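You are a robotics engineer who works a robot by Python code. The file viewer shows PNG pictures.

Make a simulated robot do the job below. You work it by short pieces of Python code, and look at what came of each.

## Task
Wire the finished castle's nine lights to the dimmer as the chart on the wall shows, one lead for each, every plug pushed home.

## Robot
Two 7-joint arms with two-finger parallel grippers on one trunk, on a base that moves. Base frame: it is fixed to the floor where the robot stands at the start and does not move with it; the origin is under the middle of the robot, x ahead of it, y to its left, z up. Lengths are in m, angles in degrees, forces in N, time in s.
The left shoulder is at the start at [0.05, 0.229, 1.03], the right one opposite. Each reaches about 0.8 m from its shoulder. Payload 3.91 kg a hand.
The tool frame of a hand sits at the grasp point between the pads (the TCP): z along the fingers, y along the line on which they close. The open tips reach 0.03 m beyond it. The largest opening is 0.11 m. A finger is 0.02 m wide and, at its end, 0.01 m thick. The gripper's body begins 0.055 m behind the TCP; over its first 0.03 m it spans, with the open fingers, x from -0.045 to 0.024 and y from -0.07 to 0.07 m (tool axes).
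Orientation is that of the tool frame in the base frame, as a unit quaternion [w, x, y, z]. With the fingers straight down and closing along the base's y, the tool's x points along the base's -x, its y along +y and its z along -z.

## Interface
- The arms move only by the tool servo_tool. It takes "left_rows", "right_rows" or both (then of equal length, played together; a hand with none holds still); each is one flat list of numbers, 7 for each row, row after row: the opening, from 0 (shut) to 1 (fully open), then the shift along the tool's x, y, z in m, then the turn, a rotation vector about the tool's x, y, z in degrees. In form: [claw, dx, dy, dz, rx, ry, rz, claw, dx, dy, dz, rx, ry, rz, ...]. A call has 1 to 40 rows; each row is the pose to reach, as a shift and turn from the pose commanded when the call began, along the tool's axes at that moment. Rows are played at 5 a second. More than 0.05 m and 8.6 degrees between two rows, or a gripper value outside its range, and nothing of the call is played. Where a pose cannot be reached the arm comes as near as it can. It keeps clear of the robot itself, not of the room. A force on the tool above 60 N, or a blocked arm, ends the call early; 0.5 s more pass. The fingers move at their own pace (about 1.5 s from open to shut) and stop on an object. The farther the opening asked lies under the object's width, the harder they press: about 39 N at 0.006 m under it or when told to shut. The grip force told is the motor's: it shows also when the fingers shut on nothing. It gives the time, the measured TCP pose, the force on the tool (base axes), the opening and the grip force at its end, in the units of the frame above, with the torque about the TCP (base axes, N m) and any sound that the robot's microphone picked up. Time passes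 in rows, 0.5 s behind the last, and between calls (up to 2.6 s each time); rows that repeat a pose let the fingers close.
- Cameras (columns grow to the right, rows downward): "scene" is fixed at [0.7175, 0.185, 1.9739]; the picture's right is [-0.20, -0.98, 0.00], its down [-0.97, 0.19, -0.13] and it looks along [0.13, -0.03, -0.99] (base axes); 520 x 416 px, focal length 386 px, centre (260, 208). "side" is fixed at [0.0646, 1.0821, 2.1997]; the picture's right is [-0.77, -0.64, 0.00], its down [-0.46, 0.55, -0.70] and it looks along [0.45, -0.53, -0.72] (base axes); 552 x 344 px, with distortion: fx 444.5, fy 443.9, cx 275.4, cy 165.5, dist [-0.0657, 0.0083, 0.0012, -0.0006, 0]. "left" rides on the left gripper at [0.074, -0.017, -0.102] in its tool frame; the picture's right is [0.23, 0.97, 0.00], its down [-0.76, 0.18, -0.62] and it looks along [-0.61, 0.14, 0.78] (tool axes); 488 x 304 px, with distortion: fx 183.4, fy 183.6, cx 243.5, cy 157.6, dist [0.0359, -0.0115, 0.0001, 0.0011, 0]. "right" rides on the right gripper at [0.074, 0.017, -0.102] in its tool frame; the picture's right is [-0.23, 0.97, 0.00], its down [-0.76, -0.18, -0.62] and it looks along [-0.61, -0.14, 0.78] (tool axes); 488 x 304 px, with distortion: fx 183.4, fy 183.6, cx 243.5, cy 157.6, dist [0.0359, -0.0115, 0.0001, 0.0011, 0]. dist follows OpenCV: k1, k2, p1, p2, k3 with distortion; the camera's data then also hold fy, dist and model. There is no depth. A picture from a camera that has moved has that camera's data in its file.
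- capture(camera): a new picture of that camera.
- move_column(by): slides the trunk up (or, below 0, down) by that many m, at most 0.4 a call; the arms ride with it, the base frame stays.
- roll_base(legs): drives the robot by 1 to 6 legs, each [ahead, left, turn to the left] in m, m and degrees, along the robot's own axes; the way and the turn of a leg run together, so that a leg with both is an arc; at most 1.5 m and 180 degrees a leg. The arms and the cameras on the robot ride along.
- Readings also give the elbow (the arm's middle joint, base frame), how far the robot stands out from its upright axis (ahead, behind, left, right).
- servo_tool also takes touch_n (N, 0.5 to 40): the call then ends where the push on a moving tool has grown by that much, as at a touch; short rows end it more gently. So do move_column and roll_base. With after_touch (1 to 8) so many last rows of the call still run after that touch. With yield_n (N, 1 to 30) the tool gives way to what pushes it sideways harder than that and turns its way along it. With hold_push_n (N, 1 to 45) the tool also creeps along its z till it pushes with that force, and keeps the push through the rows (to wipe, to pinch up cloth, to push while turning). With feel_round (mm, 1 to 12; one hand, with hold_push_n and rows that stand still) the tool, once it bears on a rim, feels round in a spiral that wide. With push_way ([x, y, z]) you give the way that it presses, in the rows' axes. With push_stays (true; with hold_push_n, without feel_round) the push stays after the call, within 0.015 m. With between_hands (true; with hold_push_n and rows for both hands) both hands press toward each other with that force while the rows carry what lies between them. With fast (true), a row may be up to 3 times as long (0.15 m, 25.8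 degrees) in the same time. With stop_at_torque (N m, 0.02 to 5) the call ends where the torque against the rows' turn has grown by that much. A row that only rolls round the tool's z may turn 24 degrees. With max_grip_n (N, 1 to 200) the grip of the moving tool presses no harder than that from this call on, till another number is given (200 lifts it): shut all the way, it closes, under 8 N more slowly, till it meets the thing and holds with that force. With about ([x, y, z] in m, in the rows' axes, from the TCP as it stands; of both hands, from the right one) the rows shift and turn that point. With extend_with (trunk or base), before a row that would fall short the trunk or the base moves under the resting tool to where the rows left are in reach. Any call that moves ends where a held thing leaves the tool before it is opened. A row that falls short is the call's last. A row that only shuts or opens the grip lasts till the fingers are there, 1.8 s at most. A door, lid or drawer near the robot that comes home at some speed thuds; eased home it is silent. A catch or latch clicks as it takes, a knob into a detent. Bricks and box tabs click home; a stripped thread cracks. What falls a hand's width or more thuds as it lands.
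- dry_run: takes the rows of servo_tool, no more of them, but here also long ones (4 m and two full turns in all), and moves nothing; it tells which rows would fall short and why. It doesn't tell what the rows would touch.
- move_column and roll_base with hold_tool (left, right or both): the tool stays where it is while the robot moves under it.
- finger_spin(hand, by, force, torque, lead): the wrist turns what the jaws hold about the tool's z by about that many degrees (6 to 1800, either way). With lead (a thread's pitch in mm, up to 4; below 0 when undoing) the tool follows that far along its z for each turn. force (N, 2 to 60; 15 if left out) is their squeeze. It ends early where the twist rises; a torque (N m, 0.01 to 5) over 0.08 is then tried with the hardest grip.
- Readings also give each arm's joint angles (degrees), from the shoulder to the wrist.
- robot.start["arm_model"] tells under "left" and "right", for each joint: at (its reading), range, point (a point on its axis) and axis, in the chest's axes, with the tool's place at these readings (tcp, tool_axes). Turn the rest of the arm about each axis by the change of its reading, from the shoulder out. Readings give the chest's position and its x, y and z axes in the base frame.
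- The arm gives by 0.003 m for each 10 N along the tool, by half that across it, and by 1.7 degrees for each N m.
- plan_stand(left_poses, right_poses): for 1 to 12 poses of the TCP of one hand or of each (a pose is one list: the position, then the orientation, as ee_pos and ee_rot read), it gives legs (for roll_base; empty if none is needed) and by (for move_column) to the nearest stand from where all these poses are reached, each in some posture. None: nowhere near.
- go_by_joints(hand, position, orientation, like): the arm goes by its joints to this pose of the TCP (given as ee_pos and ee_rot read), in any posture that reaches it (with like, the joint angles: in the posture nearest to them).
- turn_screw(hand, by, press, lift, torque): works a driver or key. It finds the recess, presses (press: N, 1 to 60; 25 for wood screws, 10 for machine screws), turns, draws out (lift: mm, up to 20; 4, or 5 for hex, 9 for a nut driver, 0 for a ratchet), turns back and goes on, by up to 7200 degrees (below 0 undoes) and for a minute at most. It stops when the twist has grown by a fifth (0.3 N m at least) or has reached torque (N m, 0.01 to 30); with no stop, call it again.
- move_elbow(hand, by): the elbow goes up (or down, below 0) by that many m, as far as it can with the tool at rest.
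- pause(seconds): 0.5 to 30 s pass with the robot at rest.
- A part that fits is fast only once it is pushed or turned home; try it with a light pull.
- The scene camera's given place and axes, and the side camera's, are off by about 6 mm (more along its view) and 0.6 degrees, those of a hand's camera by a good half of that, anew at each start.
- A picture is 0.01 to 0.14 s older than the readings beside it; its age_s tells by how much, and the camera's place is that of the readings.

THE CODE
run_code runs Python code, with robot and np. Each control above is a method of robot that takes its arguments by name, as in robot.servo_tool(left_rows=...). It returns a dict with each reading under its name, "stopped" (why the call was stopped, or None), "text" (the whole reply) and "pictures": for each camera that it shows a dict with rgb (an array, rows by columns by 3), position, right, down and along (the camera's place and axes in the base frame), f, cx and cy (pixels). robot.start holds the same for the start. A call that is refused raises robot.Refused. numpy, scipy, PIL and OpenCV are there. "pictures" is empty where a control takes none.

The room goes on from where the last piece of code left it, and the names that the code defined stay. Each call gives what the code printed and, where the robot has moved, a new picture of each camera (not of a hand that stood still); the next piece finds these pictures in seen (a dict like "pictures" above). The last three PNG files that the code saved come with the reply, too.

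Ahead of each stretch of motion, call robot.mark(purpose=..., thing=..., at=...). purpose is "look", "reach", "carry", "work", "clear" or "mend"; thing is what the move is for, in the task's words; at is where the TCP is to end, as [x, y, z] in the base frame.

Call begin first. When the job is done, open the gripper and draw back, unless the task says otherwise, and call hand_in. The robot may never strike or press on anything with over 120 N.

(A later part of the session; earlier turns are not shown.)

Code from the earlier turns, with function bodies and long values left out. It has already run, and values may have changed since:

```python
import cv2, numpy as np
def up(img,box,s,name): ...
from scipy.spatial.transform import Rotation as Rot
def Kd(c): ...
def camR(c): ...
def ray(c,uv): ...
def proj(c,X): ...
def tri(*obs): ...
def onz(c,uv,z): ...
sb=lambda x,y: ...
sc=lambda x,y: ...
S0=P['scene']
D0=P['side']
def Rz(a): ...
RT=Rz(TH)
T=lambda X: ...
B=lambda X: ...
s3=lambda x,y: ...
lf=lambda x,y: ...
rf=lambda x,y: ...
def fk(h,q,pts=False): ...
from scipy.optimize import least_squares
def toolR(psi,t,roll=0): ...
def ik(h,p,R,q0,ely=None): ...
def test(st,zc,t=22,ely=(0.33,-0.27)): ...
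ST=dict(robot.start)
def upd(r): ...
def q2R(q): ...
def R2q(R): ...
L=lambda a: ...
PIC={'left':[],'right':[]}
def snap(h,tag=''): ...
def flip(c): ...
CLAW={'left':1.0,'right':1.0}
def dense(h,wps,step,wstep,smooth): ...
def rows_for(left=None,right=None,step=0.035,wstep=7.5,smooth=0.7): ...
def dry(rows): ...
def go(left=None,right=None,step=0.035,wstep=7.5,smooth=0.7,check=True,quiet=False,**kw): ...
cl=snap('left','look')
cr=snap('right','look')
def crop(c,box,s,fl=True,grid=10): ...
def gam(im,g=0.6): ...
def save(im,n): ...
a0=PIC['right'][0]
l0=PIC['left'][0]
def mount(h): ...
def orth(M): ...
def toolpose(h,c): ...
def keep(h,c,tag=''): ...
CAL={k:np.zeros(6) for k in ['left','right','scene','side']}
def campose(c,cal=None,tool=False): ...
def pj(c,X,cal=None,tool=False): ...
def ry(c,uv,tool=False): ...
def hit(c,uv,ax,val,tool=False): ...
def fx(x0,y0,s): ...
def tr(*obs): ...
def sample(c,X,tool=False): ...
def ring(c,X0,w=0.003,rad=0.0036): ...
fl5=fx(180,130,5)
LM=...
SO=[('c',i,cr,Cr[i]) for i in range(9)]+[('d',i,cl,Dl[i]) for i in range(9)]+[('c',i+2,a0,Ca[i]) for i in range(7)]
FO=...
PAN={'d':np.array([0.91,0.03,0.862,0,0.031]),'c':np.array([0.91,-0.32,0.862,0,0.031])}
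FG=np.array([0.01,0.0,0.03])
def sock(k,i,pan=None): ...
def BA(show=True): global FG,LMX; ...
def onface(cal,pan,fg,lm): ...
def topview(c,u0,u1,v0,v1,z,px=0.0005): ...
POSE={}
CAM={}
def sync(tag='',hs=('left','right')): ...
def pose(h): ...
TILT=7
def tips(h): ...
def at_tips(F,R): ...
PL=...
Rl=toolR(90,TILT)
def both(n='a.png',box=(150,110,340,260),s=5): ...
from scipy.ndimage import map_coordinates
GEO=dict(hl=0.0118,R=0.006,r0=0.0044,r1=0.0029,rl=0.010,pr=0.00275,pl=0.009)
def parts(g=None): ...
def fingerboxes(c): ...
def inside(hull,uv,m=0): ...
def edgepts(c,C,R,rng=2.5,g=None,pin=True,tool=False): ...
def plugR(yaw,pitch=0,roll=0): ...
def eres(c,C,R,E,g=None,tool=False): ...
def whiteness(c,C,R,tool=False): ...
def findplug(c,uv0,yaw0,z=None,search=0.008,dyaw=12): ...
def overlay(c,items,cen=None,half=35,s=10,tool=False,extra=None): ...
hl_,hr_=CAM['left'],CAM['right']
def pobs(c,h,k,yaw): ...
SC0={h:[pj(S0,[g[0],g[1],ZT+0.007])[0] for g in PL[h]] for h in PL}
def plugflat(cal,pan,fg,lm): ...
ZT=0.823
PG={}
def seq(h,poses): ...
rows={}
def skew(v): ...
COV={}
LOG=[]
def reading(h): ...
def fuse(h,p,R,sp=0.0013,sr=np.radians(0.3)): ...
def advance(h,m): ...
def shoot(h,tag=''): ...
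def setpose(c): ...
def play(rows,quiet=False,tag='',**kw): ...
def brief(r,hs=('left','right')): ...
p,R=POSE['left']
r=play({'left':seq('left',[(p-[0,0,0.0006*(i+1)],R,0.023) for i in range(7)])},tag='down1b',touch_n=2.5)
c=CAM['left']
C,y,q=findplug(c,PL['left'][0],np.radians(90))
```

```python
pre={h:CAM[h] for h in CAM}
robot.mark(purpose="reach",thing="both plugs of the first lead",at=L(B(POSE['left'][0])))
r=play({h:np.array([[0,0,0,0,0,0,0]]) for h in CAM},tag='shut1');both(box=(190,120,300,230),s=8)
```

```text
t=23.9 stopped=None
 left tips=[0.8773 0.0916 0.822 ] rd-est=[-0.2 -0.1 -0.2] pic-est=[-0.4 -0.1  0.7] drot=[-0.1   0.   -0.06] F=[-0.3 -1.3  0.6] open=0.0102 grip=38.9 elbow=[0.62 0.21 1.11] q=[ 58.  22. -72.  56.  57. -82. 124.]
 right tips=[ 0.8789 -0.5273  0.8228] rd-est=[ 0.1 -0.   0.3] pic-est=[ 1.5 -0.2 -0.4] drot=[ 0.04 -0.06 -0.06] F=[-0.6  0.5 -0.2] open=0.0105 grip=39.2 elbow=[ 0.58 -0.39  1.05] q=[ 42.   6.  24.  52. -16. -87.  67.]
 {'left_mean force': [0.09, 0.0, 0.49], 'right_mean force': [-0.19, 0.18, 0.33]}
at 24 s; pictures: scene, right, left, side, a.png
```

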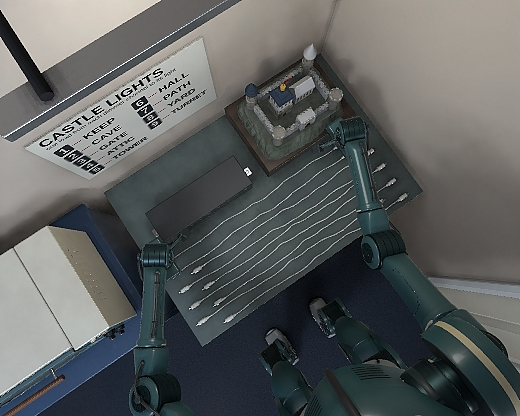

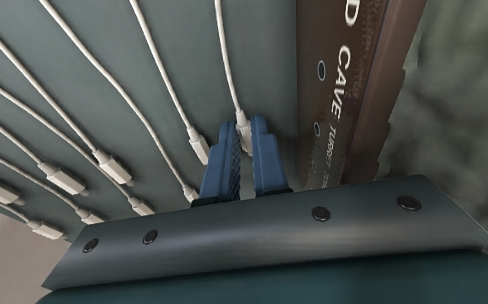

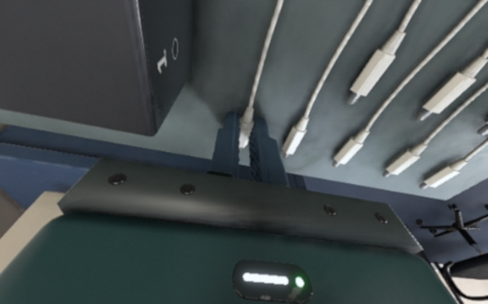

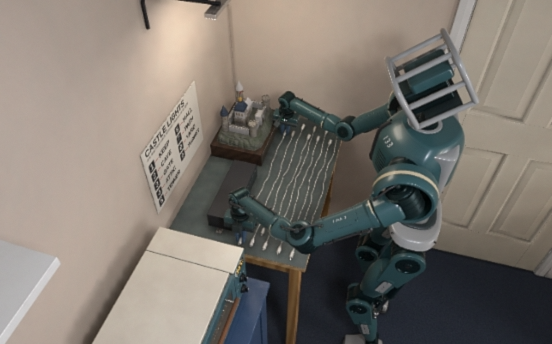

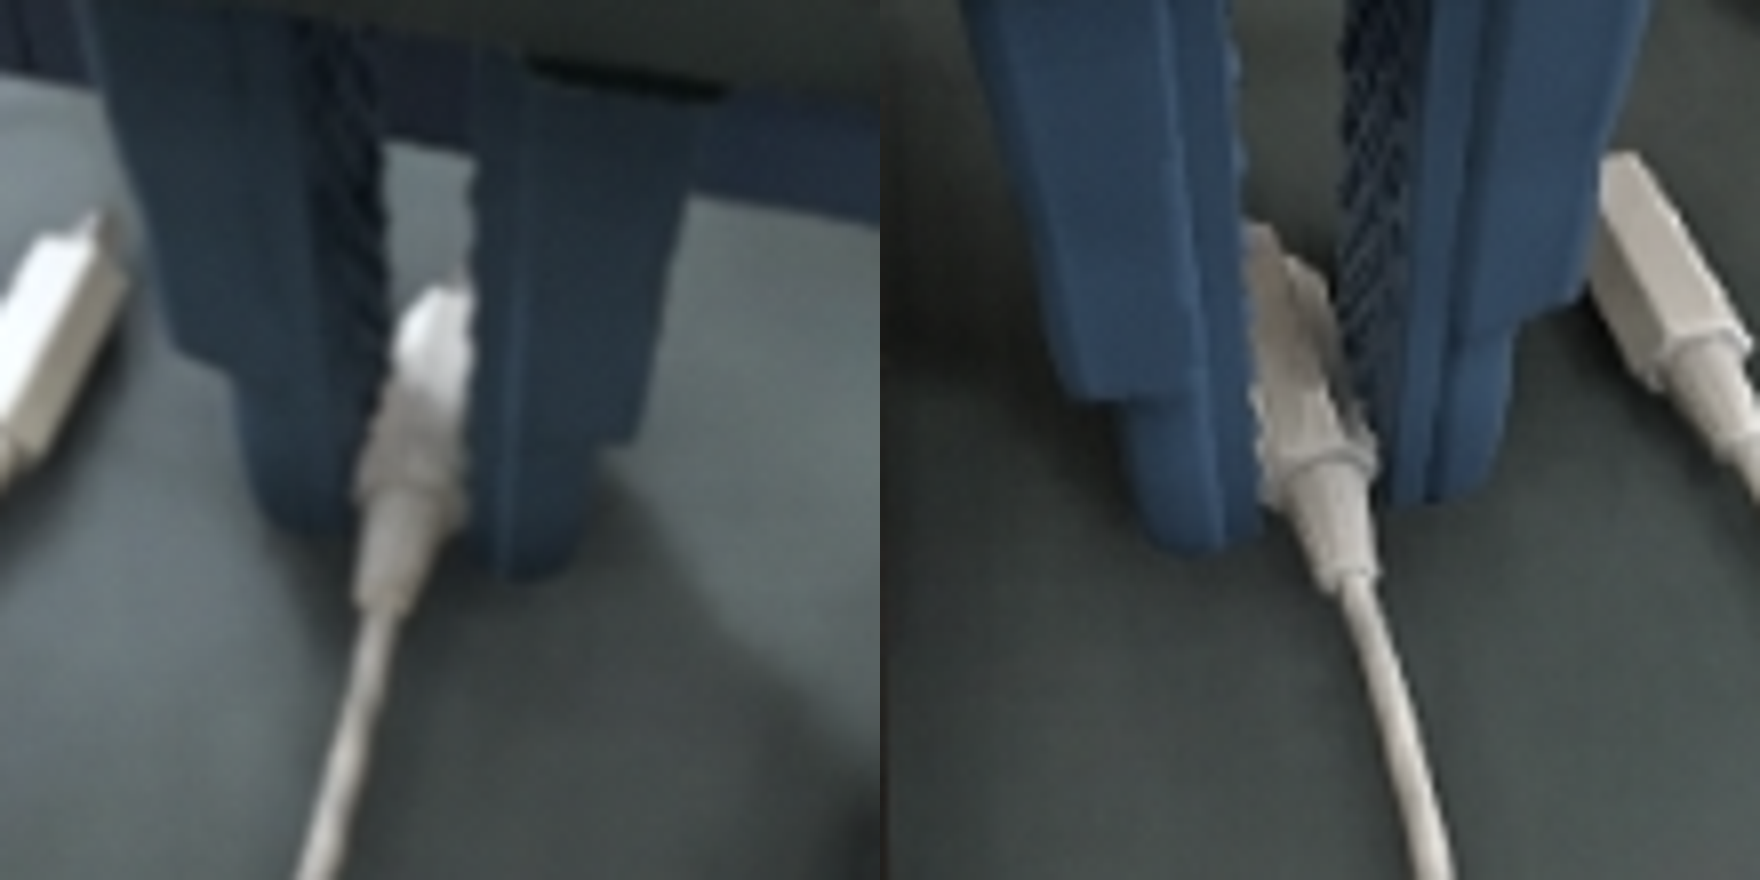

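```python
from scipy.ndimage import spline_filter
def ring2(c,X0,w=5,excl=None):
    a=np.radians(np.arange(0,360,10));im=c['rgb'].astype(float).mean(2)
    rs=np.array([0.0012,0.0024,0.0030,0.0036,0.0042,0.0049,0.0056])
    t=np.exp(-(rs-0.0036)**2/(2*0.0007**2))-0.25*(rs<0.0026)
    X=np.array([X0+[0,r_*np.cos(b),r_*np.sin(b)] for r_ in rs for b in a]);uv=pj(c,X);tt=np.repeat(t,len(a))
    if excl is not None:
        k=np.ones(len(uv),bool)
        for hh in excl:k&=~inside(hh,uv,1.5)
        if k.mean()<0.45:return pj(c,X0)[0],0.
        uv=uv[k];tt=tt[k]
    if uv.min()<1 or uv[:,0].max()>486 or uv[:,1].max()>302:return pj(c,X0)[0],0.
    tt=tt-tt.mean();tt/=np.linalg.norm(tt);sp=spline_filter(im,3);best=np.zeros(2)
    for ww,st in[(w,0.5),(0.5,0.05)]:
        g=np.arange(-ww,ww+1e-6,st);D=best+np.array(np.meshgrid(g,g)).reshape(2,-1).T
        Q=uv[None]+D[:,None];v=map_coordinates(sp,[Q[...,1],Q[...,0]],order=3,prefilter=False,mode='nearest')
        v-=v.mean(1,keepdims=True);s=v@tt/(np.linalg.norm(v,axis=1)+1e-6);best=D[s.argmax()]
    return pj(c,X0)[0]+best,float(s.max())
def campose(c,cal=None,tool=False):
    cal=CAL if cal is None else cal;h=c['h'];d=cal[h];dR=Rot.from_rotvec(d[3:]).as_matrix()
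    if h in('left','right'):
        mp,mR=mount(h);mp=mp+d[:3];mR=dR@mR
        if tool:return mp,mR
        p,R=vpose(c,cal);return p+R@mp,R@mR
    return T(c['position'])+d[:3],dR@orth(RT.T@camR(c).T)
def vpose(c,cal=None):
    cal=CAL if cal is None else cal;e=cal.get(c.get('id'))
    return (c['p'],c['R']) if e is None else (c['p']+e[:3],Rot.from_rotvec(e[3:]).as_matrix()@c['R'])
def addview(c,name):c['id']=name;CAL[name]=np.zeros(6)
for n,c in dict(a0=a0,cr=cr,hr=hr_,dr=pre['right'],l0=l0,cl=cl,hl=hl_,dl=pre['left']).items():addview(c,n)
# average the two readings of the older views
for c,d in[(l0,[-0.0003,0,0.0011]),(cl,[0.0007,0.0014,0.0004]),(a0,[0.001,-0.0001,-0.0009]),(cr,[0,0.0012,0.0004])]:c['p']=c['p']-0.55*np.array(d)
for c,k,ii in[(hr_,'c',[5,6,7]),(pre['right'],'c',[5,6]),(pre['left'],'d',[0])]:
    for i in ii:
        uv,s=ring2(c,sock(k,i));print(k,i,uv,uv-pj(c,sock(k,i))[0],s)
        if s>0.6:SO.append((k,i,c,uv))
LM['p1L']=[(S0,SC0['left'][0]),(D0,sc(554,850)),(l0,fl5(326,448))]+[pobs(hl_,'left',0,90)]*3+[pobs(cl,'left',0,90)]*3+[pobs(pre['left'],'left',0,90)]*3
LM['p1R']+=[pobs(pre['right'],'right',0,-90)]*3
for k in[2,3]:LM['p%dL'%(k+1)].append(pobs(pre['left'],'left',k,90))
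LM['p4R'].append(pobs(pre['right'],'right',3,-90))
def touch(cal,pan,fg,lm):
    zt=np.mean([lm[n][2] for n in ['tNL','tNR','tBL','cBFR','cBFL','dBFL']]);r=[]
    for c in pre.values():
        p,R=vpose(c,cal);r.append((min((p+R@[0.0095,y,fg[2]])[2] for y in(-.019,.019))-zt)/0.0005)
    return np.array(r)
EXTRA=[onface,plugflat,touch]
def BA(show=True):
    global FG,LMX
    names=list(LM);cams=list(CAL);nc=6*len(cams)
    x0=np.concatenate([CAL[k] for k in cams]+[PAN['d'],PAN['c'],FG]+[LMX.get(n,None) if n in LMX else tr(*LM[n])[0] for n in names])
    def un(x): return {k:x[6*i:6*i+6] for i,k in enumerate(cams)},{'d':x[nc:nc+5],'c':x[nc+5:nc+10]},x[nc+10:nc+13],{n:x[nc+13+3*i:nc+16+3*i] for i,n in enumerate(names)}
    sg=lambda k:np.array([.004]*3+[.005]*3) if k in('left','right') else np.array([.007]*3+[.01]*3) if k in('scene','side') else np.array([.0008]*3+[.002]*3)
    def f(x,parts=False):
        cal,pan,fg,lm=un(x);r={}
        r['prior']=np.concatenate([cal[k]/sg(k) for k in cams]+[(fg-[0.01,0,0.03])/[.001,.0005,.0007]])
        r['sock']=np.concatenate([(pj(c,sock(k,i,pan),cal)[0]-uv)/0.2 for k,i,c,uv in SO])
        r['fing']=np.concatenate([(pj(c,[sx*fg[0],sy*(c['open']/2+fg[1]),fg[2]],cal,True)[0]-uv)/0.6 for c,sy,sx,uv in FO])
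        for n in names:r[n]=np.concatenate([(pj(c,lm[n],cal)[0]-uv)/0.6 for c,uv in LM[n]])
        zs=[lm[n][2] for n in ['tNL','tNR','tBL','cBFR','cBFL','dBFL']]
        r['flat']=(np.array(zs)-np.mean(zs))/0.0005
        for j,e in enumerate(EXTRA):r['e%d'%j]=np.atleast_1d(e(cal,pan,fg,lm))
        return r if parts else np.concatenate(list(r.values()))
    s=least_squares(f,x0,loss='soft_l1',f_scale=2,x_scale=0.01,max_nfev=15)
    cal,pan,FG,LMX=un(s.x);CAL.update(cal);PAN.update(pan)
    sd=np.sqrt(np.diag(np.linalg.inv(s.jac.T@s.jac)))
    for i,k in enumerate(cams):print(k,np.round(CAL[k][:3]*1000,1),np.round(np.degrees(CAL[k][3:]),2),np.round(sd[6*i:6*i+3]*1000,1))
    print(PAN,FG,'sd',sd[nc:nc+10]*1000)
    if show:
        r=f(s.x,True)
        for n in r:
            if n!='prior':print(n,LMX.get(n,''),np.round(r[n],1))
import time;t0=time.time();BA();print(time.time()-t0)
```

```text
c 5 [307.3855  47.2441] [-3.75  3.  ] 0.8887686276038784
c 6 [305.9021 100.8157] [-3.15  1.9 ] 0.8371047665315694
c 7 [305.1991 137.6564] [-2.6  1.6] 0.6410031937578194
c 5 [321.03    70.1231] [-3.85  2.95] 0.850585018220773
c 6 [316.5653 128.911 ] [-2.9  1.8] 0.8686372892092198
d 0 [161.2243  52.5208] [-4.55  4.4 ] 0.2901493318264422
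left [-3.1  0.3 -2.6] [-0.07 -0.03  0.06] [0.5 0.4 0.8]
right [-4.6 -1.7  7.3] [ 0.03 -0.11  0.33] [0.5 0.5 0.7]
scene [ 1.2 -5.1 -9.4] [-0.62  0.07  0.13] [5.2 5.  2.4]
side [ 2.6 -3.5 -0.3] [ 0.08  0.06 -0.15] [5.9 4.6 6. ]
a0 [-0.3 -0.1  0.5] [-0.05  0.02  0.  ] [0.6 0.6 0.6]
cr [-0.2 -0.1  0.3] [ 0.07 -0.01 -0.01] [0.5 0.5 0.4]
hr [ 1.   0.4 -0.1] [ 0.01 -0.    0.  ] [0.6 0.5 0.5]
dr [0.4 0.6 0.2] [ 0.    0.02 -0.01] [0.6 0.5 0.5]
l0 [-0.3  0.1 -0. ] [ 0.02  0.02 -0.06] [0.7 0.7 0.7]
cl [ 0.1 -0.2 -0.3] [0.01 0.01 0.02] [0.6 0.6 0.5]
hl [ 0.1 -0.1  0. ] [-0.01  0.01 -0.01] [0.6 0.5 0.6]
dl [ 0.7 -0.4  0.1] [-0.   -0.02  0.02] [0.6 0.5 0.5]
{'d': array([ 0.9218,  0.0352,  0.8601, -0.0054,  0.0311]), 'c': array([ 0.92  , -0.3246,  0.8607, -0.006 ,  0.0311])} [0.0092 0.0008 0.0291] sd [0.9894 0.7397 0.8803 2.9778 0.1421 0.7841 0.5674 0.747  3.0079 0.1102]
sock  [ 0.   0.   0.   0.  -0.2  0.3 -0.3 -0.   0.7 -0.  -0.1  0.2 -0.2  0.1 -0.4 -0.2  0.  -0.   0.   0.5  0.1 -0.2 -0.1 -0.3 -0.3  0.3 -0.2 -0.4  0.4  0.4  0.2
 -0.3 -0.3 -0.2  0.1  0.2  0.1 -0.   0.7 -0.3  0.3 -0.2 -1.   0.1 -0.3  1.2  0.1 -0.3  0.2 -0.1 -0.1 -0.1  0.4  0.5 -0.  -0.5  0.2  0.3 -0.1 -0.7]
fing  [-0.1 -0.2 -0.6 -0.2  0.1  1.6 -0.1 -0.2 -0.4 -2.   0.1  1.  -0.2 -0.3 -0.4  1.5  0.3 -0.2  0.6 -1.2  0.5 -0.3  0.7  0.4  0.3  1.4 -0.7  0.3]
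cTFL [ 0.9208 -0.2952  0.8907] [ 0.4 -0.4 -0.6 -0.2  0.  -1.7 -0.7 -0.6]
cTFR [ 0.9191 -0.6021  0.8903] [-0.  -0.2  0.2  0.3  0.7  1.1  0.4 -0.1]
cBFR [ 0.9196 -0.6021  0.8224] [ 0.4 -1.  -0.7  0.1]
cBFL [ 0.9221 -0.2991  0.8222] [-0.1 -1.1  0.6  1.5]
cTBL [ 1.1488 -0.297   0.8899] [ 0.1 -0.5  0.1  0.3  0.3 -0.2 -0.2 -0.3]
dTFL [0.9215 0.0581 0.889 ] [-0.5 -0.1  0.   0.5 -0.3  1.1  0.   0.2]
dBFL [0.9225 0.0584 0.8221] [-0.5  0.1  0.9 -0.9  0.7  1. ]
dTFR [ 0.9205 -0.2367  0.8911] [-0.3  0.2  0.7 -0.2 -0.2 -0.5 -0.   0.7]
dTBL [1.0187 0.0579 0.8899] [ 0.3 -0.1  0.1  0.2  0.3 -0.  -0.4 -0.9]
dTBR [ 1.0179 -0.2391  0.8905] [ 0.7 -0.6  0.1  0.4  0.4 -0.4  0.7 -1.2]
tNL [0.6227 0.1416 0.8219] [-0.4  1.2 -0.8 -3.3]
tNR [ 0.6207 -0.6543  0.8221] [-0.4 -0.3  0.5  0.2]
tBL [1.1585 0.1355 0.822 ] [ 0.5 -0.   0.3  0.6]
p1L [0.8783 0.0947 0.8274] [-0.2 -0.1  0.1  1.4 -0.5 -0.1 -0.1 -0.2 -0.1 -0.2 -0.1 -0.2  0.1 -0.1  0.1 -0.1  0.1 -0.1 -0.1  0.  -0.1  0.  -0.1  0. ]
p1R [ 0.8814 -0.5307  0.8272] [-0.6 -0.1  0.   0.6 -0.1 -0.1 -0.1 -0.1 -0.1 -0.1  0.1  0.1  0.1  0.1  0.1  0.1 -0.1  0.2 -0.1  0.2 -0.1  0.2]
spire [ 1.0957 -0.5423  1.0688] [-0.2  0.2 -0.5 -0.2 -0.3  0. ]
blue [ 1.0969 -0.3589  1.0682] [-0.   0.1 -0.2 -0.2 -0.1 -0.1]
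p3L [0.8116 0.0323 0.8273] [ 0.3 -0.4  0.1  0.3 -0.2 -0.1 -0.1 -0.1]
p4L [0.7856 0.0928 0.8273] [ 0.1  0.2 -0.1  0.7 -0.5  0.1  0.  -0.5]
p5L [0.7556 0.033  0.8273] [-0.2 -0.1  0.1  0.  -0.   0.2]
p6L [0.7314 0.0941 0.8273] [ 0.2  0.1  0.  -0.3  0.4  0.3]
p4R [ 0.7671 -0.5331  0.8273] [-0.1 -0.1  0.1  0.1 -0.1 -0.2]
p5R [ 0.7516 -0.594   0.8273] [-0.1 -0.5 -0.1 -0.1]
flat  [-0.4 -0.1 -0.1  0.5  0.1  0. ]
e0  [-0.3  0.5  0.1  0.5  0.7  1.1  1.6  0.3]
e1  [ 0.4 -0.3  0.   0.  -0.   0.1  0.1  0. ]
e2  [-0.5 -1. ]
28.903249740600586
at 24 s; pictures: none, as the robot has not moved
```

```python
ZT=0.8222
PSI=np.degrees((PAN['d'][3]+PAN['c'][3])/2);NRM=np.array([np.cos(np.radians(PSI)),np.sin(np.radians(PSI)),0])
HELD={}
for h,n in[('left','p1L'),('right','p1R')]:
    p,R=vpose(pre[h]);g=R.T@(LMX[n]-p);d=R.T@np.array([0,1. if h=='left' else -1.,0]);print(h,g,d);d[1]=0;g[1]=0
    HELD[h]=(g,np.degrees(np.arcsin(d[2]/np.linalg.norm(d))))
print(HELD)
def heldR(pitch,yaw=0,roll=0):
    """plug frame in tool axes; pitch = angle of the plug axis toward tool +z"""
    return toolR(0,pitch).T@plugR(np.radians(yaw),0,np.radians(roll))
def fitheld(c,g0,pitch0,free=(1,1,1,1,1),zs=0.0005,ps=2.):
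    x0=np.array([g0[0],0,g0[2],pitch0,0,0,0.]);x=x0.copy()
    sg=np.array([0.003,0.0004,zs,ps,1.0,15,0.2])
    for rng in(2,1.5,1.2,1.0):
        E=edgepts(c,x[:3],heldR(*x[3:6]),rng,tool=True,pin=False)
        def f(x):
            r,w=eres(c,x[:3],heldR(*x[3:6]),E,tool=True);return np.r_[(r+x[6]+0.15)*w/0.4,(x-x0)/sg]
        s=least_squares(f,x,loss='soft_l1',f_scale=1,x_scale=sg);x=s.x
    return x,len(E),float(np.sqrt(np.mean(s.fun[:-7]**2))*0.4)
def fingerboxes(c):
    o=c['open']/2;out=[]
    for s in(1,-1):
        for th,z1 in[(0.0105,0.029),(0.016,0.011)]:
            out.append(np.array([[x,s*(o+y),z] for x in(-.0092,.0092) for y in(0.0008,th) for z in(-0.05,z1)]))
    return [cv2.convexHull(pj(c,b,tool=True).astype(np.float32)) for b in out]
ims=[]
for h in CAM:
    x,n,e=fitheld(CAM[h],*HELD[h]);print(h,x,n,e);ims.append(overlay(CAM[h],[(x[:3],heldR(*x[3:6]))],tool=True,half=30,s=12))
save(np.hstack(ims),'a.png')
TIPL=GEO['hl']+GEO['pl']
def front(h,X,gap):
    """TCP pose with the pin's tip `gap` before socket X"""
    g,pt=HELD[h];R=toolR(PSI,pt);return X-NRM*(gap+TIPL)-R@g,R
def carry_wps(h,X,gap=0.005):
    sgn=1 if h=='left' else -1;p0,R0=POSE[h];pf,Rf=front(h,X,gap);pt=HELD[h][1]
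    w1=p0+[-0.003 if p0[0]>0.85 else 0.004,-sgn*0.004,0.022]
    w3=pf-NRM*0.016+[0,0,0.004]
    w2=(w1+w3)/2;w2[0]=min(w2[0],0.862);w2[2]=pf[2]+0.014
    return [(w1,R0,0,0.015),(w2,toolR(sgn*42,pt)),(w3,Rf),(pf,Rf,0,0.008)]
TGT={'left':('d',1),'right':('c',5)}
robot.mark(purpose="carry",thing="plugs of the first lead to dimmer 2 and CAVE",at=L(B(front('left',sock('d',1),0.005)[0])))
r=go(left=carry_wps('left',sock('d',1)),right=carry_wps('right',sock('c',5)),tag='front1')
both('b.png',box=(190,100,300,220),s=8)
```

```text
left [-0.0041 -0.0003  0.025 ] [-0.9934  0.0013  0.1149]
right [-0.0045  0.0027  0.0265] [-0.9928 -0.0031  0.1196]
{'left': (array([-0.0041,  0.    ,  0.025 ]), np.float64(6.595402685560914)), 'right': (array([-0.0045,  0.    ,  0.0265]), np.float64(6.866639447360359))}
left [-0.0043  0.0003  0.0251  7.1267  0.6418 -1.0367 -0.4156] 25 0.1804599536958155
right [-0.0044 -0.0003  0.0265  6.4483 -0.5061 -7.7226 -0.6053] 24 0.21596824595886943
t=28.0 stopped=None
 left tips=[0.8928 0.0043 0.8547] rd-est=[ 1.3  0.  -0.5] pic-est=[1.  0.7 0.8] drot=[ 0.21 -0.04  0.16] F=[ 0.2 -0.3  0.4] open=0.0102 grip=38.7 elbow=[0.64 0.19 1.13] q=[ 64.  18. -79.  61.  62. -76.  44.]
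 right tips=[ 0.8893 -0.4797  0.8566] rd-est=[-0.5 -0.1  0.1] pic-est=[ 0.9  1.  -0.3] drot=[-0.12 -0.02  0.01] F=[ 0.2 -0.2  0.5] open=0.0105 grip=39.0 elbow=[ 0.57 -0.42  1.04] q=[ 39.  13.   5.  61.   8. -94. -11.]
at 28 s; pictures: scene, right, left, side, a.png, b.png
```

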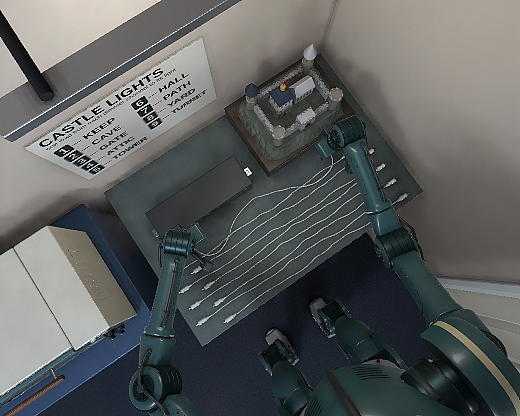

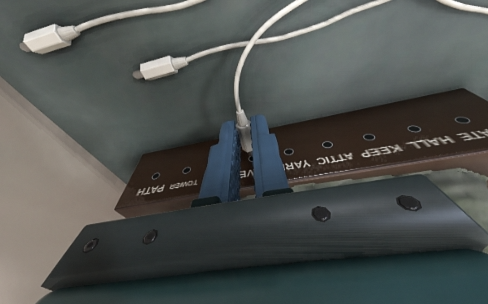

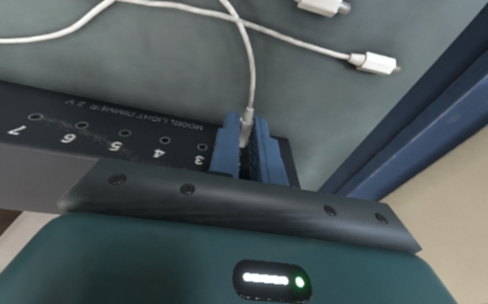

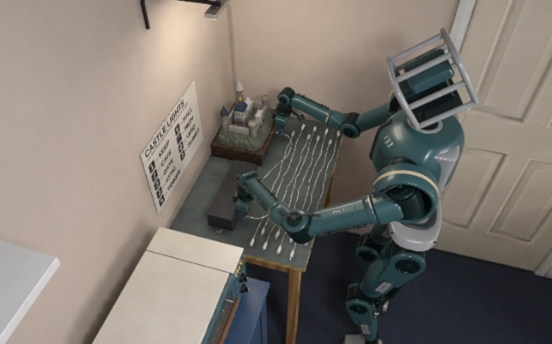

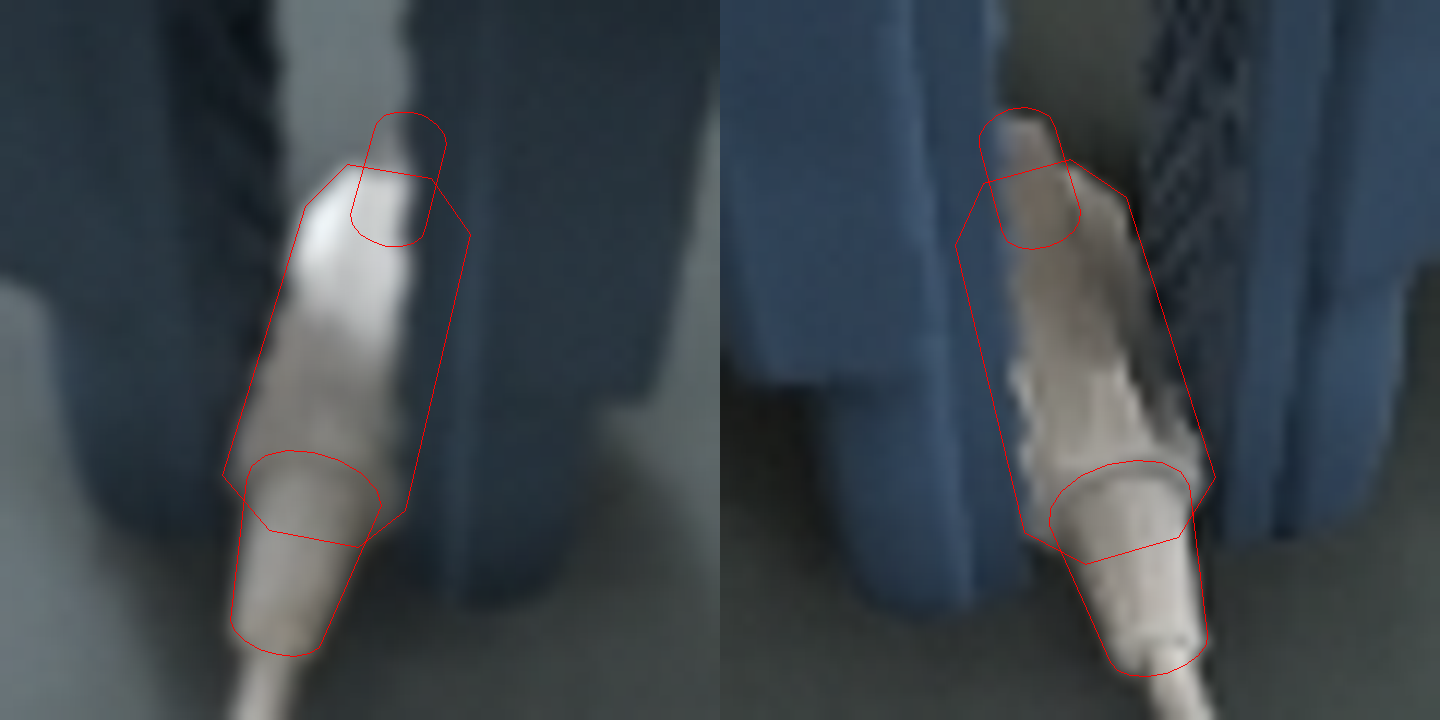

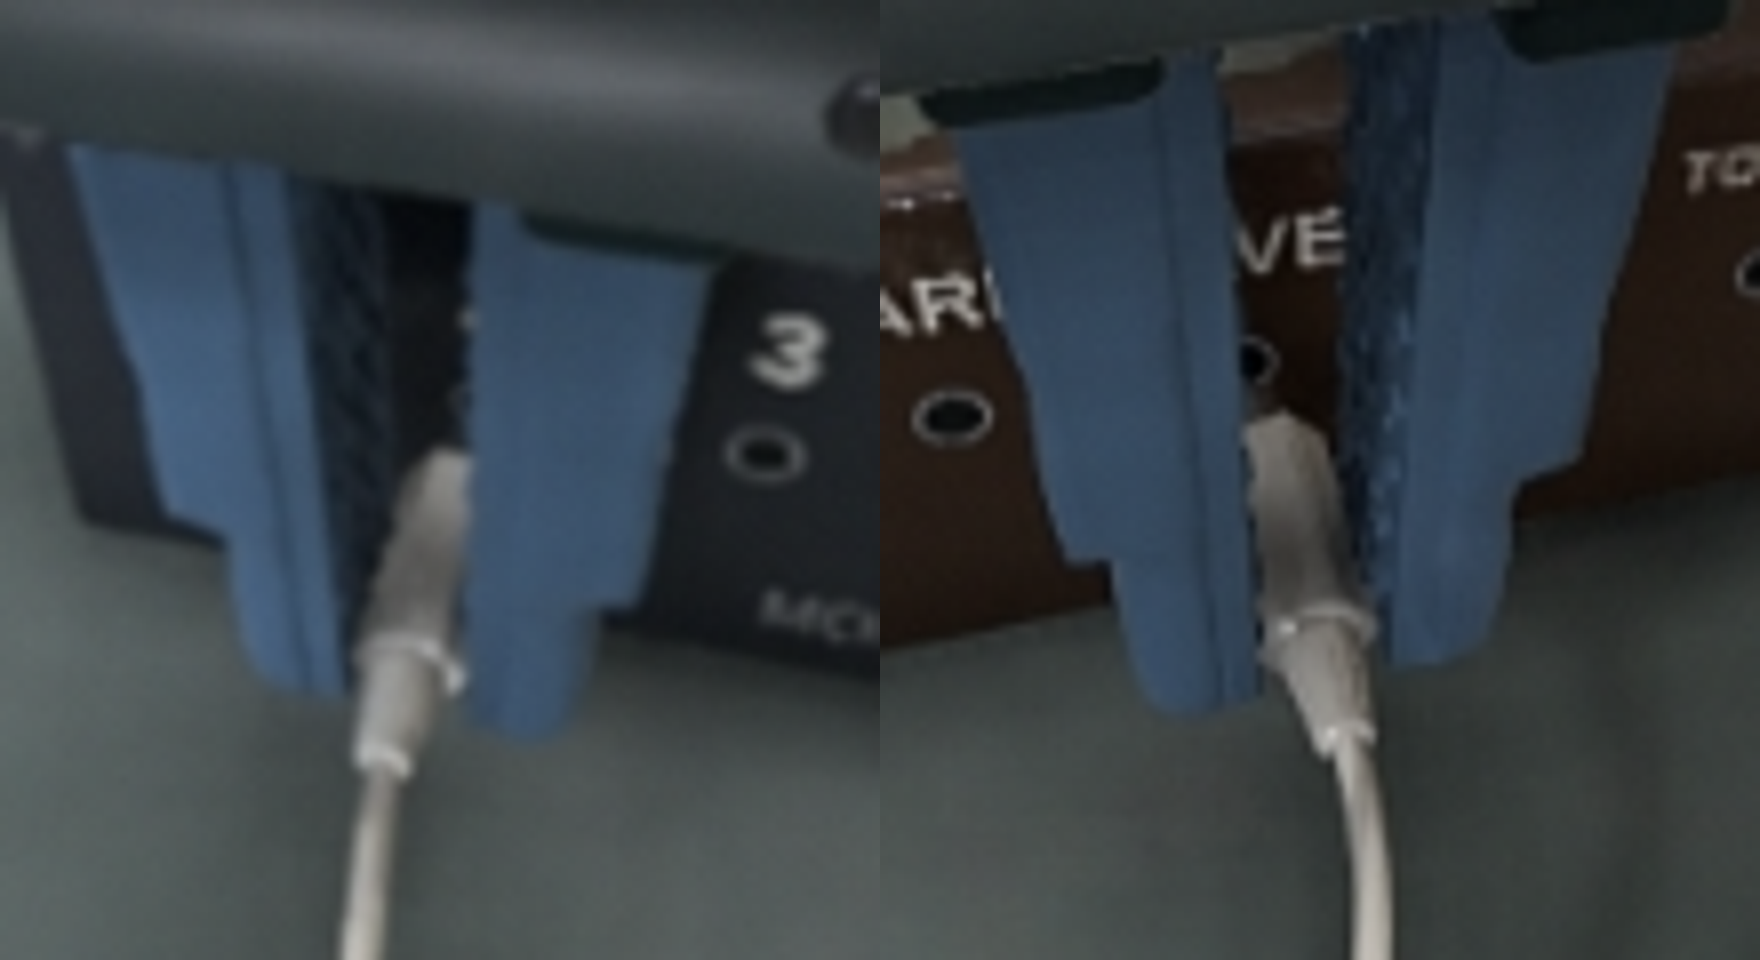

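```python
USED={'d':set(),'c':set()}
def bodyhull(c):
    X=np.array([[0.024,y,z] for y in(-.056,.056) for z in(-0.056,-0.078)]+[[-0.045,y,-0.056] for y in(-.056,.056)])
    return cv2.convexHull(pj(c,X,tool=True).astype(np.float32))
def locate(c,k,verbose=True,sp=0.0012):
    """fit the tool's pose against the panel's free sockets"""
    c.pop('id',None);ex=fingerboxes(c)+[bodyhull(c)];obs=[]
    for i in range(9):
        if i in USED[k]:continue
        uv,s=ring2(c,sock(k,i),3,ex)
        if s>0.62:obs.append((i,uv,s))
    c['sobs']=obs
    def f(e):
        c['id']='tmp';cal=dict(CAL,tmp=e)
        r=[(pj(c,sock(k,i),cal)[0]-uv)/0.2 for i,uv,s in obs];c.pop('id')
        return np.concatenate(r+[e/np.array([sp]*3+[0.002]*3)])
    s=least_squares(f,np.zeros(6),loss='soft_l1',f_scale=1.5,x_scale=0.001);e=s.x
    sd=np.sqrt(np.diag(np.linalg.inv(s.jac.T@s.jac)))
    if verbose:print(c['h'],'sockets',[(i+1,round(q,2)) for i,uv,q in obs],'res',np.round(s.fun[:-6]*0.2,1),'dp',np.round(e[:3]*1000,1),'dr',np.round(np.degrees(e[3:]),2),'sd',np.round(sd[:3]*1000,1))
    return c['p']+e[:3],Rot.from_rotvec(e[3:]).as_matrix()@c['R'],len(obs)
def pinoff(h,p,R,X):
    g,pt=HELD[h];d=R@heldR(pt)[:,0];e=p+R@g+d*TIPL-X
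    return Rz(-np.radians(PSI))@e,d
ims=[]
for h in CAM:
    c=CAM[h];k,i=TGT[h];p,R,n=locate(c,k)
    x,n,e=fitheld(c,*HELD[h]);print(' held',x,n,e)
    print(' pin-socket',pinoff(h,p,R,sock(k,i)))
    a=np.radians(np.arange(0,360,15));rg=[pj(c,(np.array([sock(k,j)+[0,0.0036*np.cos(b),0.0036*np.sin(b)] for b in a])-p)@R,tool=True) for j in range(9)]
    ims.append(overlay(c,[(HELD[h][0],heldR(HELD[h][1]))],tool=True,half=40,s=10,extra=rg,cen=pj(c,HELD[h][0]+[-0.008,0,0],tool=True)[0]))
save(gam(np.hstack(ims)),'a.png')
```

```text
left sockets [(3, 0.91), (4, 0.95), (5, 0.94), (6, 0.92), (7, 0.91)] res [-0.   0.   0.   0.1 -0.1  0.  -0.  -0.1  0.1 -0. ] dp [ 1.6 -0.1 -0.3] dr [ 0.06 -0.   -0.01] sd [0.3 0.1 0.3]
 held [-0.0041  0.0001  0.0251  6.9566  0.0355  3.6912 -0.4691] 23 0.16301820747160148
 pin-socket (array([-0.003 ,  0.0002, -0.0003]), array([ 1.    , -0.0019,  0.0008]))
right sockets [(1, 0.9), (2, 0.91), (3, 0.91), (4, 0.94), (5, 0.93), (8, 0.94), (9, 0.92)] res [ 0.  -0.   0.   0.  -0.1 -0.   0.   0.1  0.  -0.  -0.   0.   0.   0. ] dp [-0.2  0.1  1.2] dr [ 0.03 -0.    0.  ] sd [0.1 0.1 0.1]
 held [ -0.0046  -0.0001   0.0265   6.549   -1.1637 -13.0876  -0.561 ] 30 0.2099428386661515
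 pin-socket (array([-0.0051,  0.0002,  0.0012]), array([ 1.    , -0.0054,  0.0005]))
at 28 s; pictures: a.png
```

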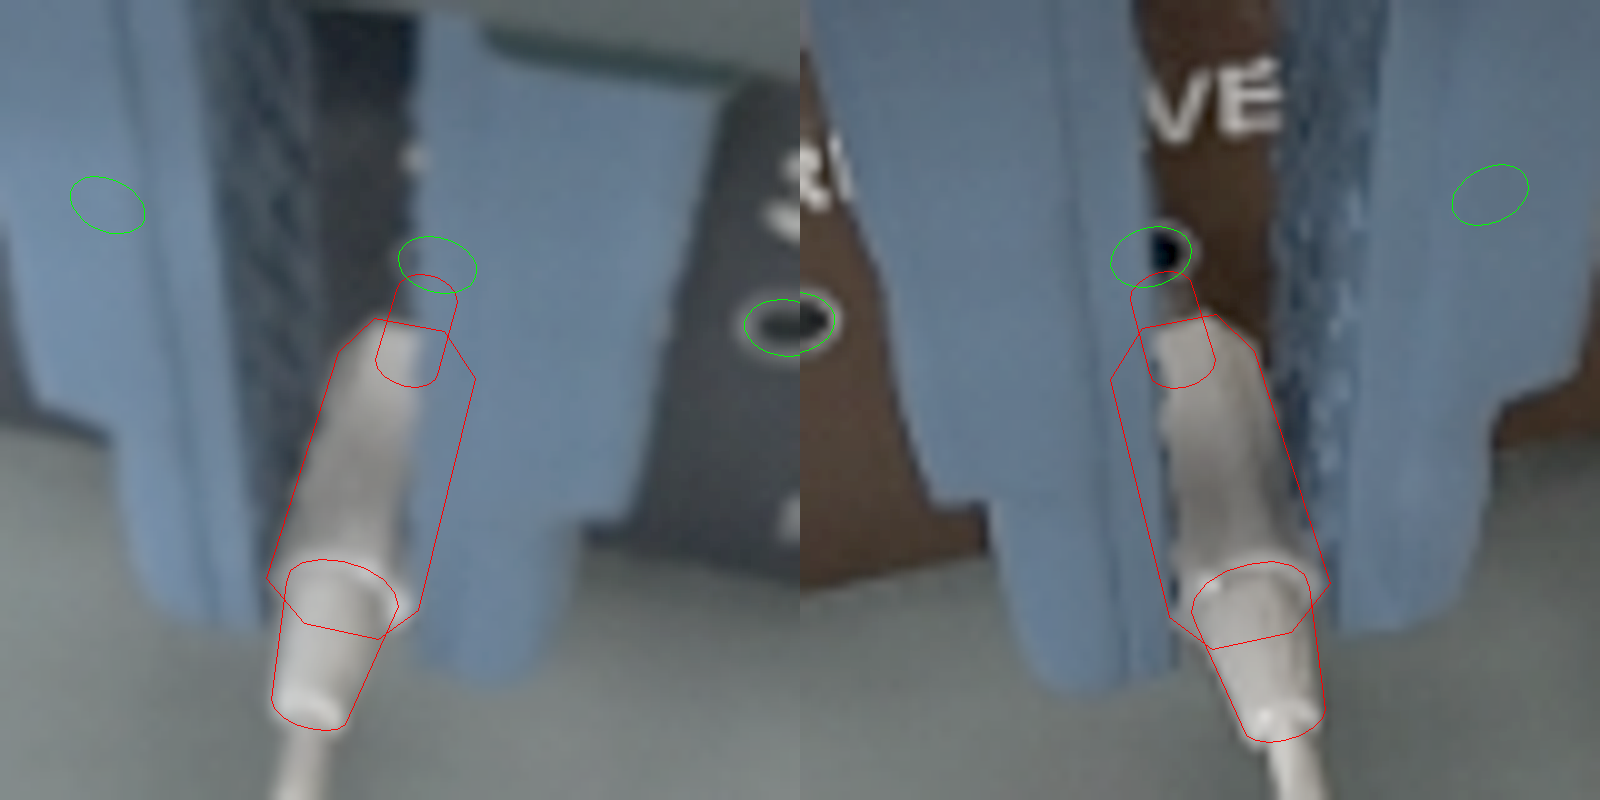

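```python
def measure(h,verbose=True):
    c=CAM[h];k,i=TGT[h];p,R,n=locate(c,k,verbose);e,d=pinoff(h,p,R,sock(k,i))
    if verbose:print(' pin-socket mm',np.round(e*1000,1))
    return e
def push_rows(h,e,depths,corr=(0,0)):
    p,R=POSE[h];Q=Rz(np.radians(PSI))
    return seq(h,[(p+Q@np.array([d-e[0],corr[0]-e[1],corr[1]-e[2]]),R,0) for d in depths])
e=measure('left',False)
robot.mark(purpose="work",thing="plug into dimmer 2",at=L(B(front('left',sock('d',1),-0.009)[0])))
r=play({'left':push_rows('left',e,[-0.002,-0.001,0,0.001,0.002,0.003,0.004,0.005])},tag='in1',touch_n=5)
print(r['left_torque']);e=measure('left');print(fitheld(CAM['left'],*HELD['left']))
save(gam(crop(CAM['left'],(190,110,300,220),8)),'a.png')
```

```text
t=30.1 stopped=stopped in row 8 (left hand): the force on the tool changed by as much as was asked; the commanded pose now lies on the row's line, as far along as the tool got
 left tips=[0.8979 0.0042 0.8547] rd-est=[-0.7  0.7 -1.8] pic-est=[ 0.2 -0.1  1. ] drot=[ 0.19 -0.03  0.12] F=[ 0.1  0.5 -0.5] open=0.0102 grip=39.0 elbow=[0.64 0.19 1.13] q=[ 64.  17. -79.  59.  62. -75.  43.]
[0.02, 0.01, 0.0]
left sockets [(3, 0.91), (4, 0.93), (5, 0.94), (6, 0.91), (7, 0.9)] res [-0.  -0.   0.1  0.1 -0.1  0.  -0.1 -0.1  0.1 -0. ] dp [ 1.4 -0.3  0.1] dr [ 0.04 -0.01 -0.  ] sd [0.3 0.1 0.3]
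 pin-socket mm [ 1.9 -0.1  0.1]
(array([-0.0046,  0.0002,  0.0251,  7.1177,  0.0649, -0.3267, -0.4665]), 26, 0.14410969120007505)
at 30 s; pictures: scene, left, side, a.png
```

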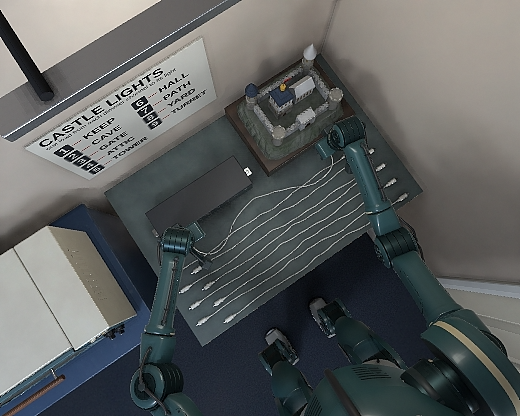

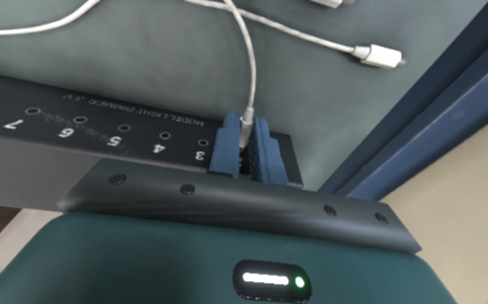

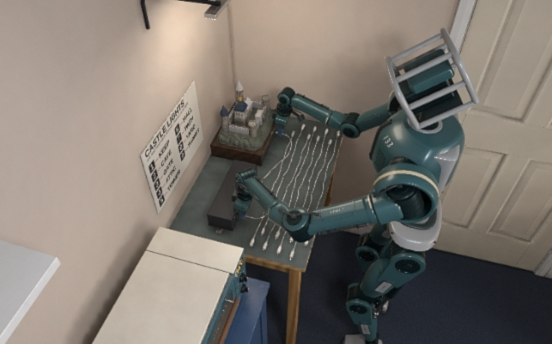

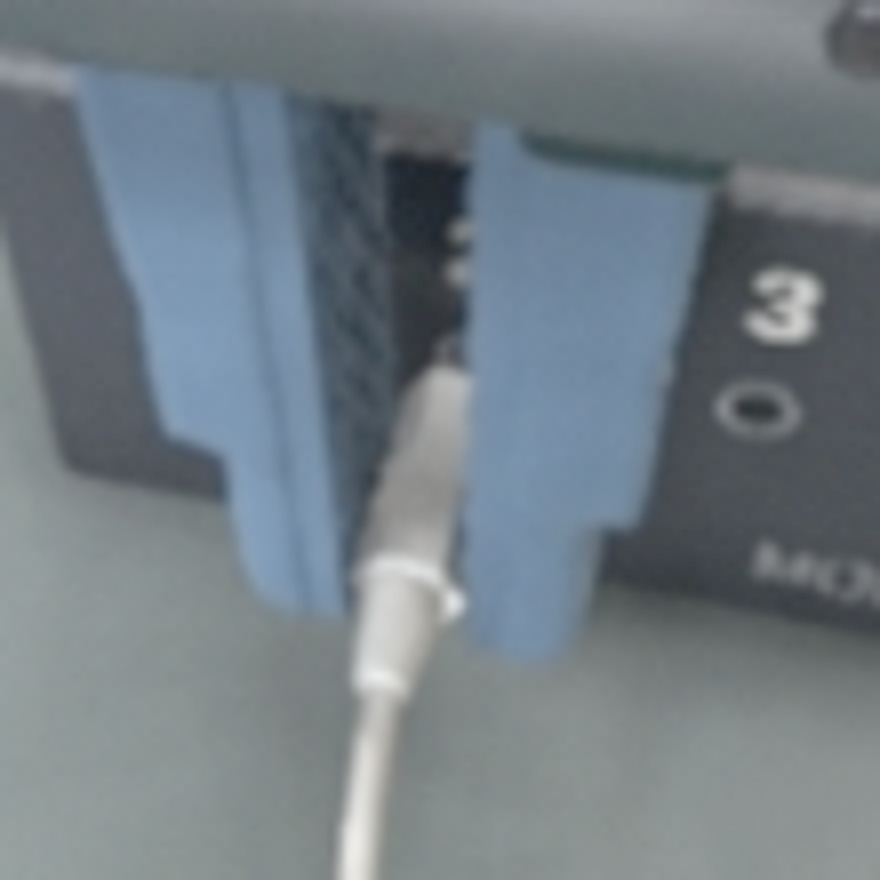

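```python
r=play({'left':push_rows('left',e*[1,0,0],[0.003,0.004,0.005,0.0055])},tag='in1b')
print(r['left_torque']);e=measure('left');print(fitheld(CAM['left'],*HELD['left']))
save(gam(crop(CAM['left'],(190,110,300,220),8)),'a.png')
```

```text
t=31.1 stopped=None
 left tips=[0.901  0.0043 0.8546] rd-est=[-1.6  0.3 -0.4] pic-est=[-1.2  0.3  1.3] drot=[0.11 0.15 0.14] F=[-6.9 -0.9  3.1] open=0.0102 grip=38.6 elbow=[0.64 0.18 1.13] q=[ 64.  17. -79.  58.  63. -75.  42.]
[-0.06, 0.07, 0.02]
left sockets [(3, 0.93), (4, 0.92), (5, 0.94), (6, 0.9), (7, 0.93)] res [-0.   0.   0.1  0.1 -0.  -0.1 -0.1  0.1  0.1 -0.1] dp [-0.5 -0.4  0.3] dr [ 0.07  0.   -0.08] sd [0.3 0.1 0.3]
 pin-socket mm [ 3.1 -0.1  0.1]
(array([-0.0043,  0.0002,  0.025 ,  6.5817,  0.1138,  3.1116, -0.4339]), 26, 0.29478214443976575)
at 31 s; pictures: scene, side, a.png
```

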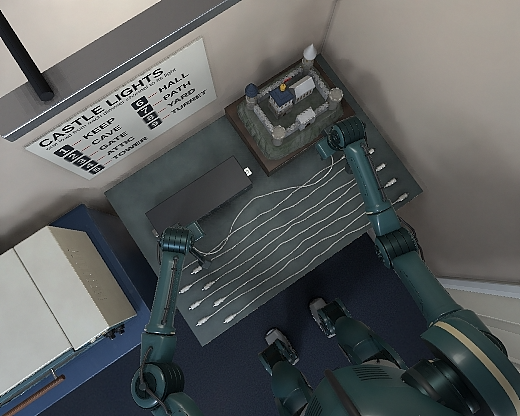

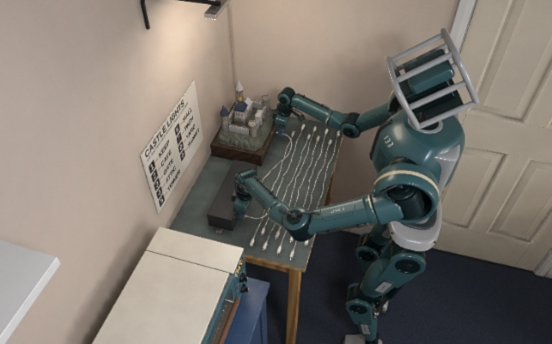

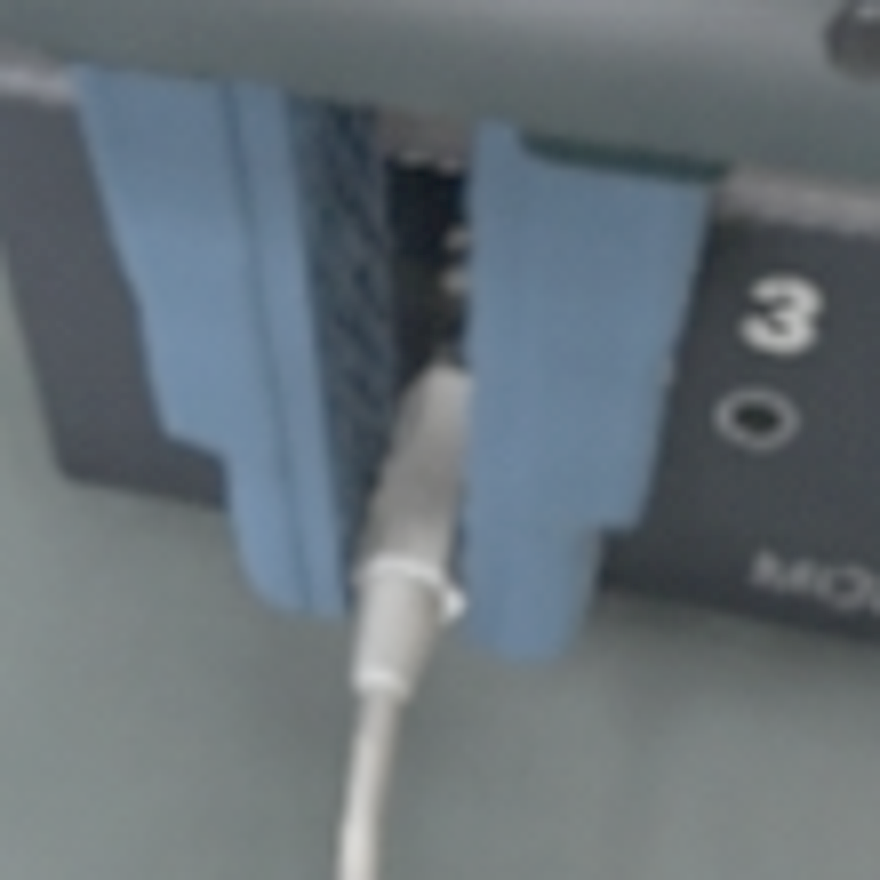

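```python
def rel_rows(h,steps,o=0):
    p,R=POSE[h];Q=Rz(np.radians(PSI));return seq(h,[(p+Q@np.array(s),R,o) for s in steps])
r=play({'left':rel_rows('left',[[0.001,0,0.0003],[0.002,0,0.0005],[0.003,0,0.0005],[0.004,0,0.0005]])},tag='in1c')
print(r['left_torque']);e=measure('left');print(fitheld(CAM['left'],*HELD['left']))
save(gam(crop(CAM['left'],(190,110,300,220),8)),'a.png')
```

```text
t=32.3 stopped=None
 left tips=[0.9048 0.0044 0.855 ] rd-est=[-1.3  0.  -0.1] pic-est=[-2.1  1.3  0.5] drot=[0.2  0.34 0.06] F=[-7.3 -0.5  1.6] open=0.0102 grip=38.9 elbow=[0.64 0.18 1.13] q=[ 64.  16. -79.  57.  63. -76.  41.]
[-0.04, 0.15, 0.0]
left sockets [(3, 0.91), (4, 0.94), (5, 0.92), (6, 0.93), (7, 0.92)] res [ 0.   0.   0.   0.1 -0.1 -0.  -0.  -0.   0.  -0. ] dp [-0.9 -0.5  0.1] dr [ 0.03  0.   -0.04] sd [0.3 0.1 0.3]
 pin-socket mm [ 6.4 -0.2  0.2]
(array([-0.0043,  0.0001,  0.025 ,  6.5832, -0.1746,  6.1521, -0.4443]), 25, 0.22803069630465972)
at 32 s; pictures: scene, left, side, a.png
```

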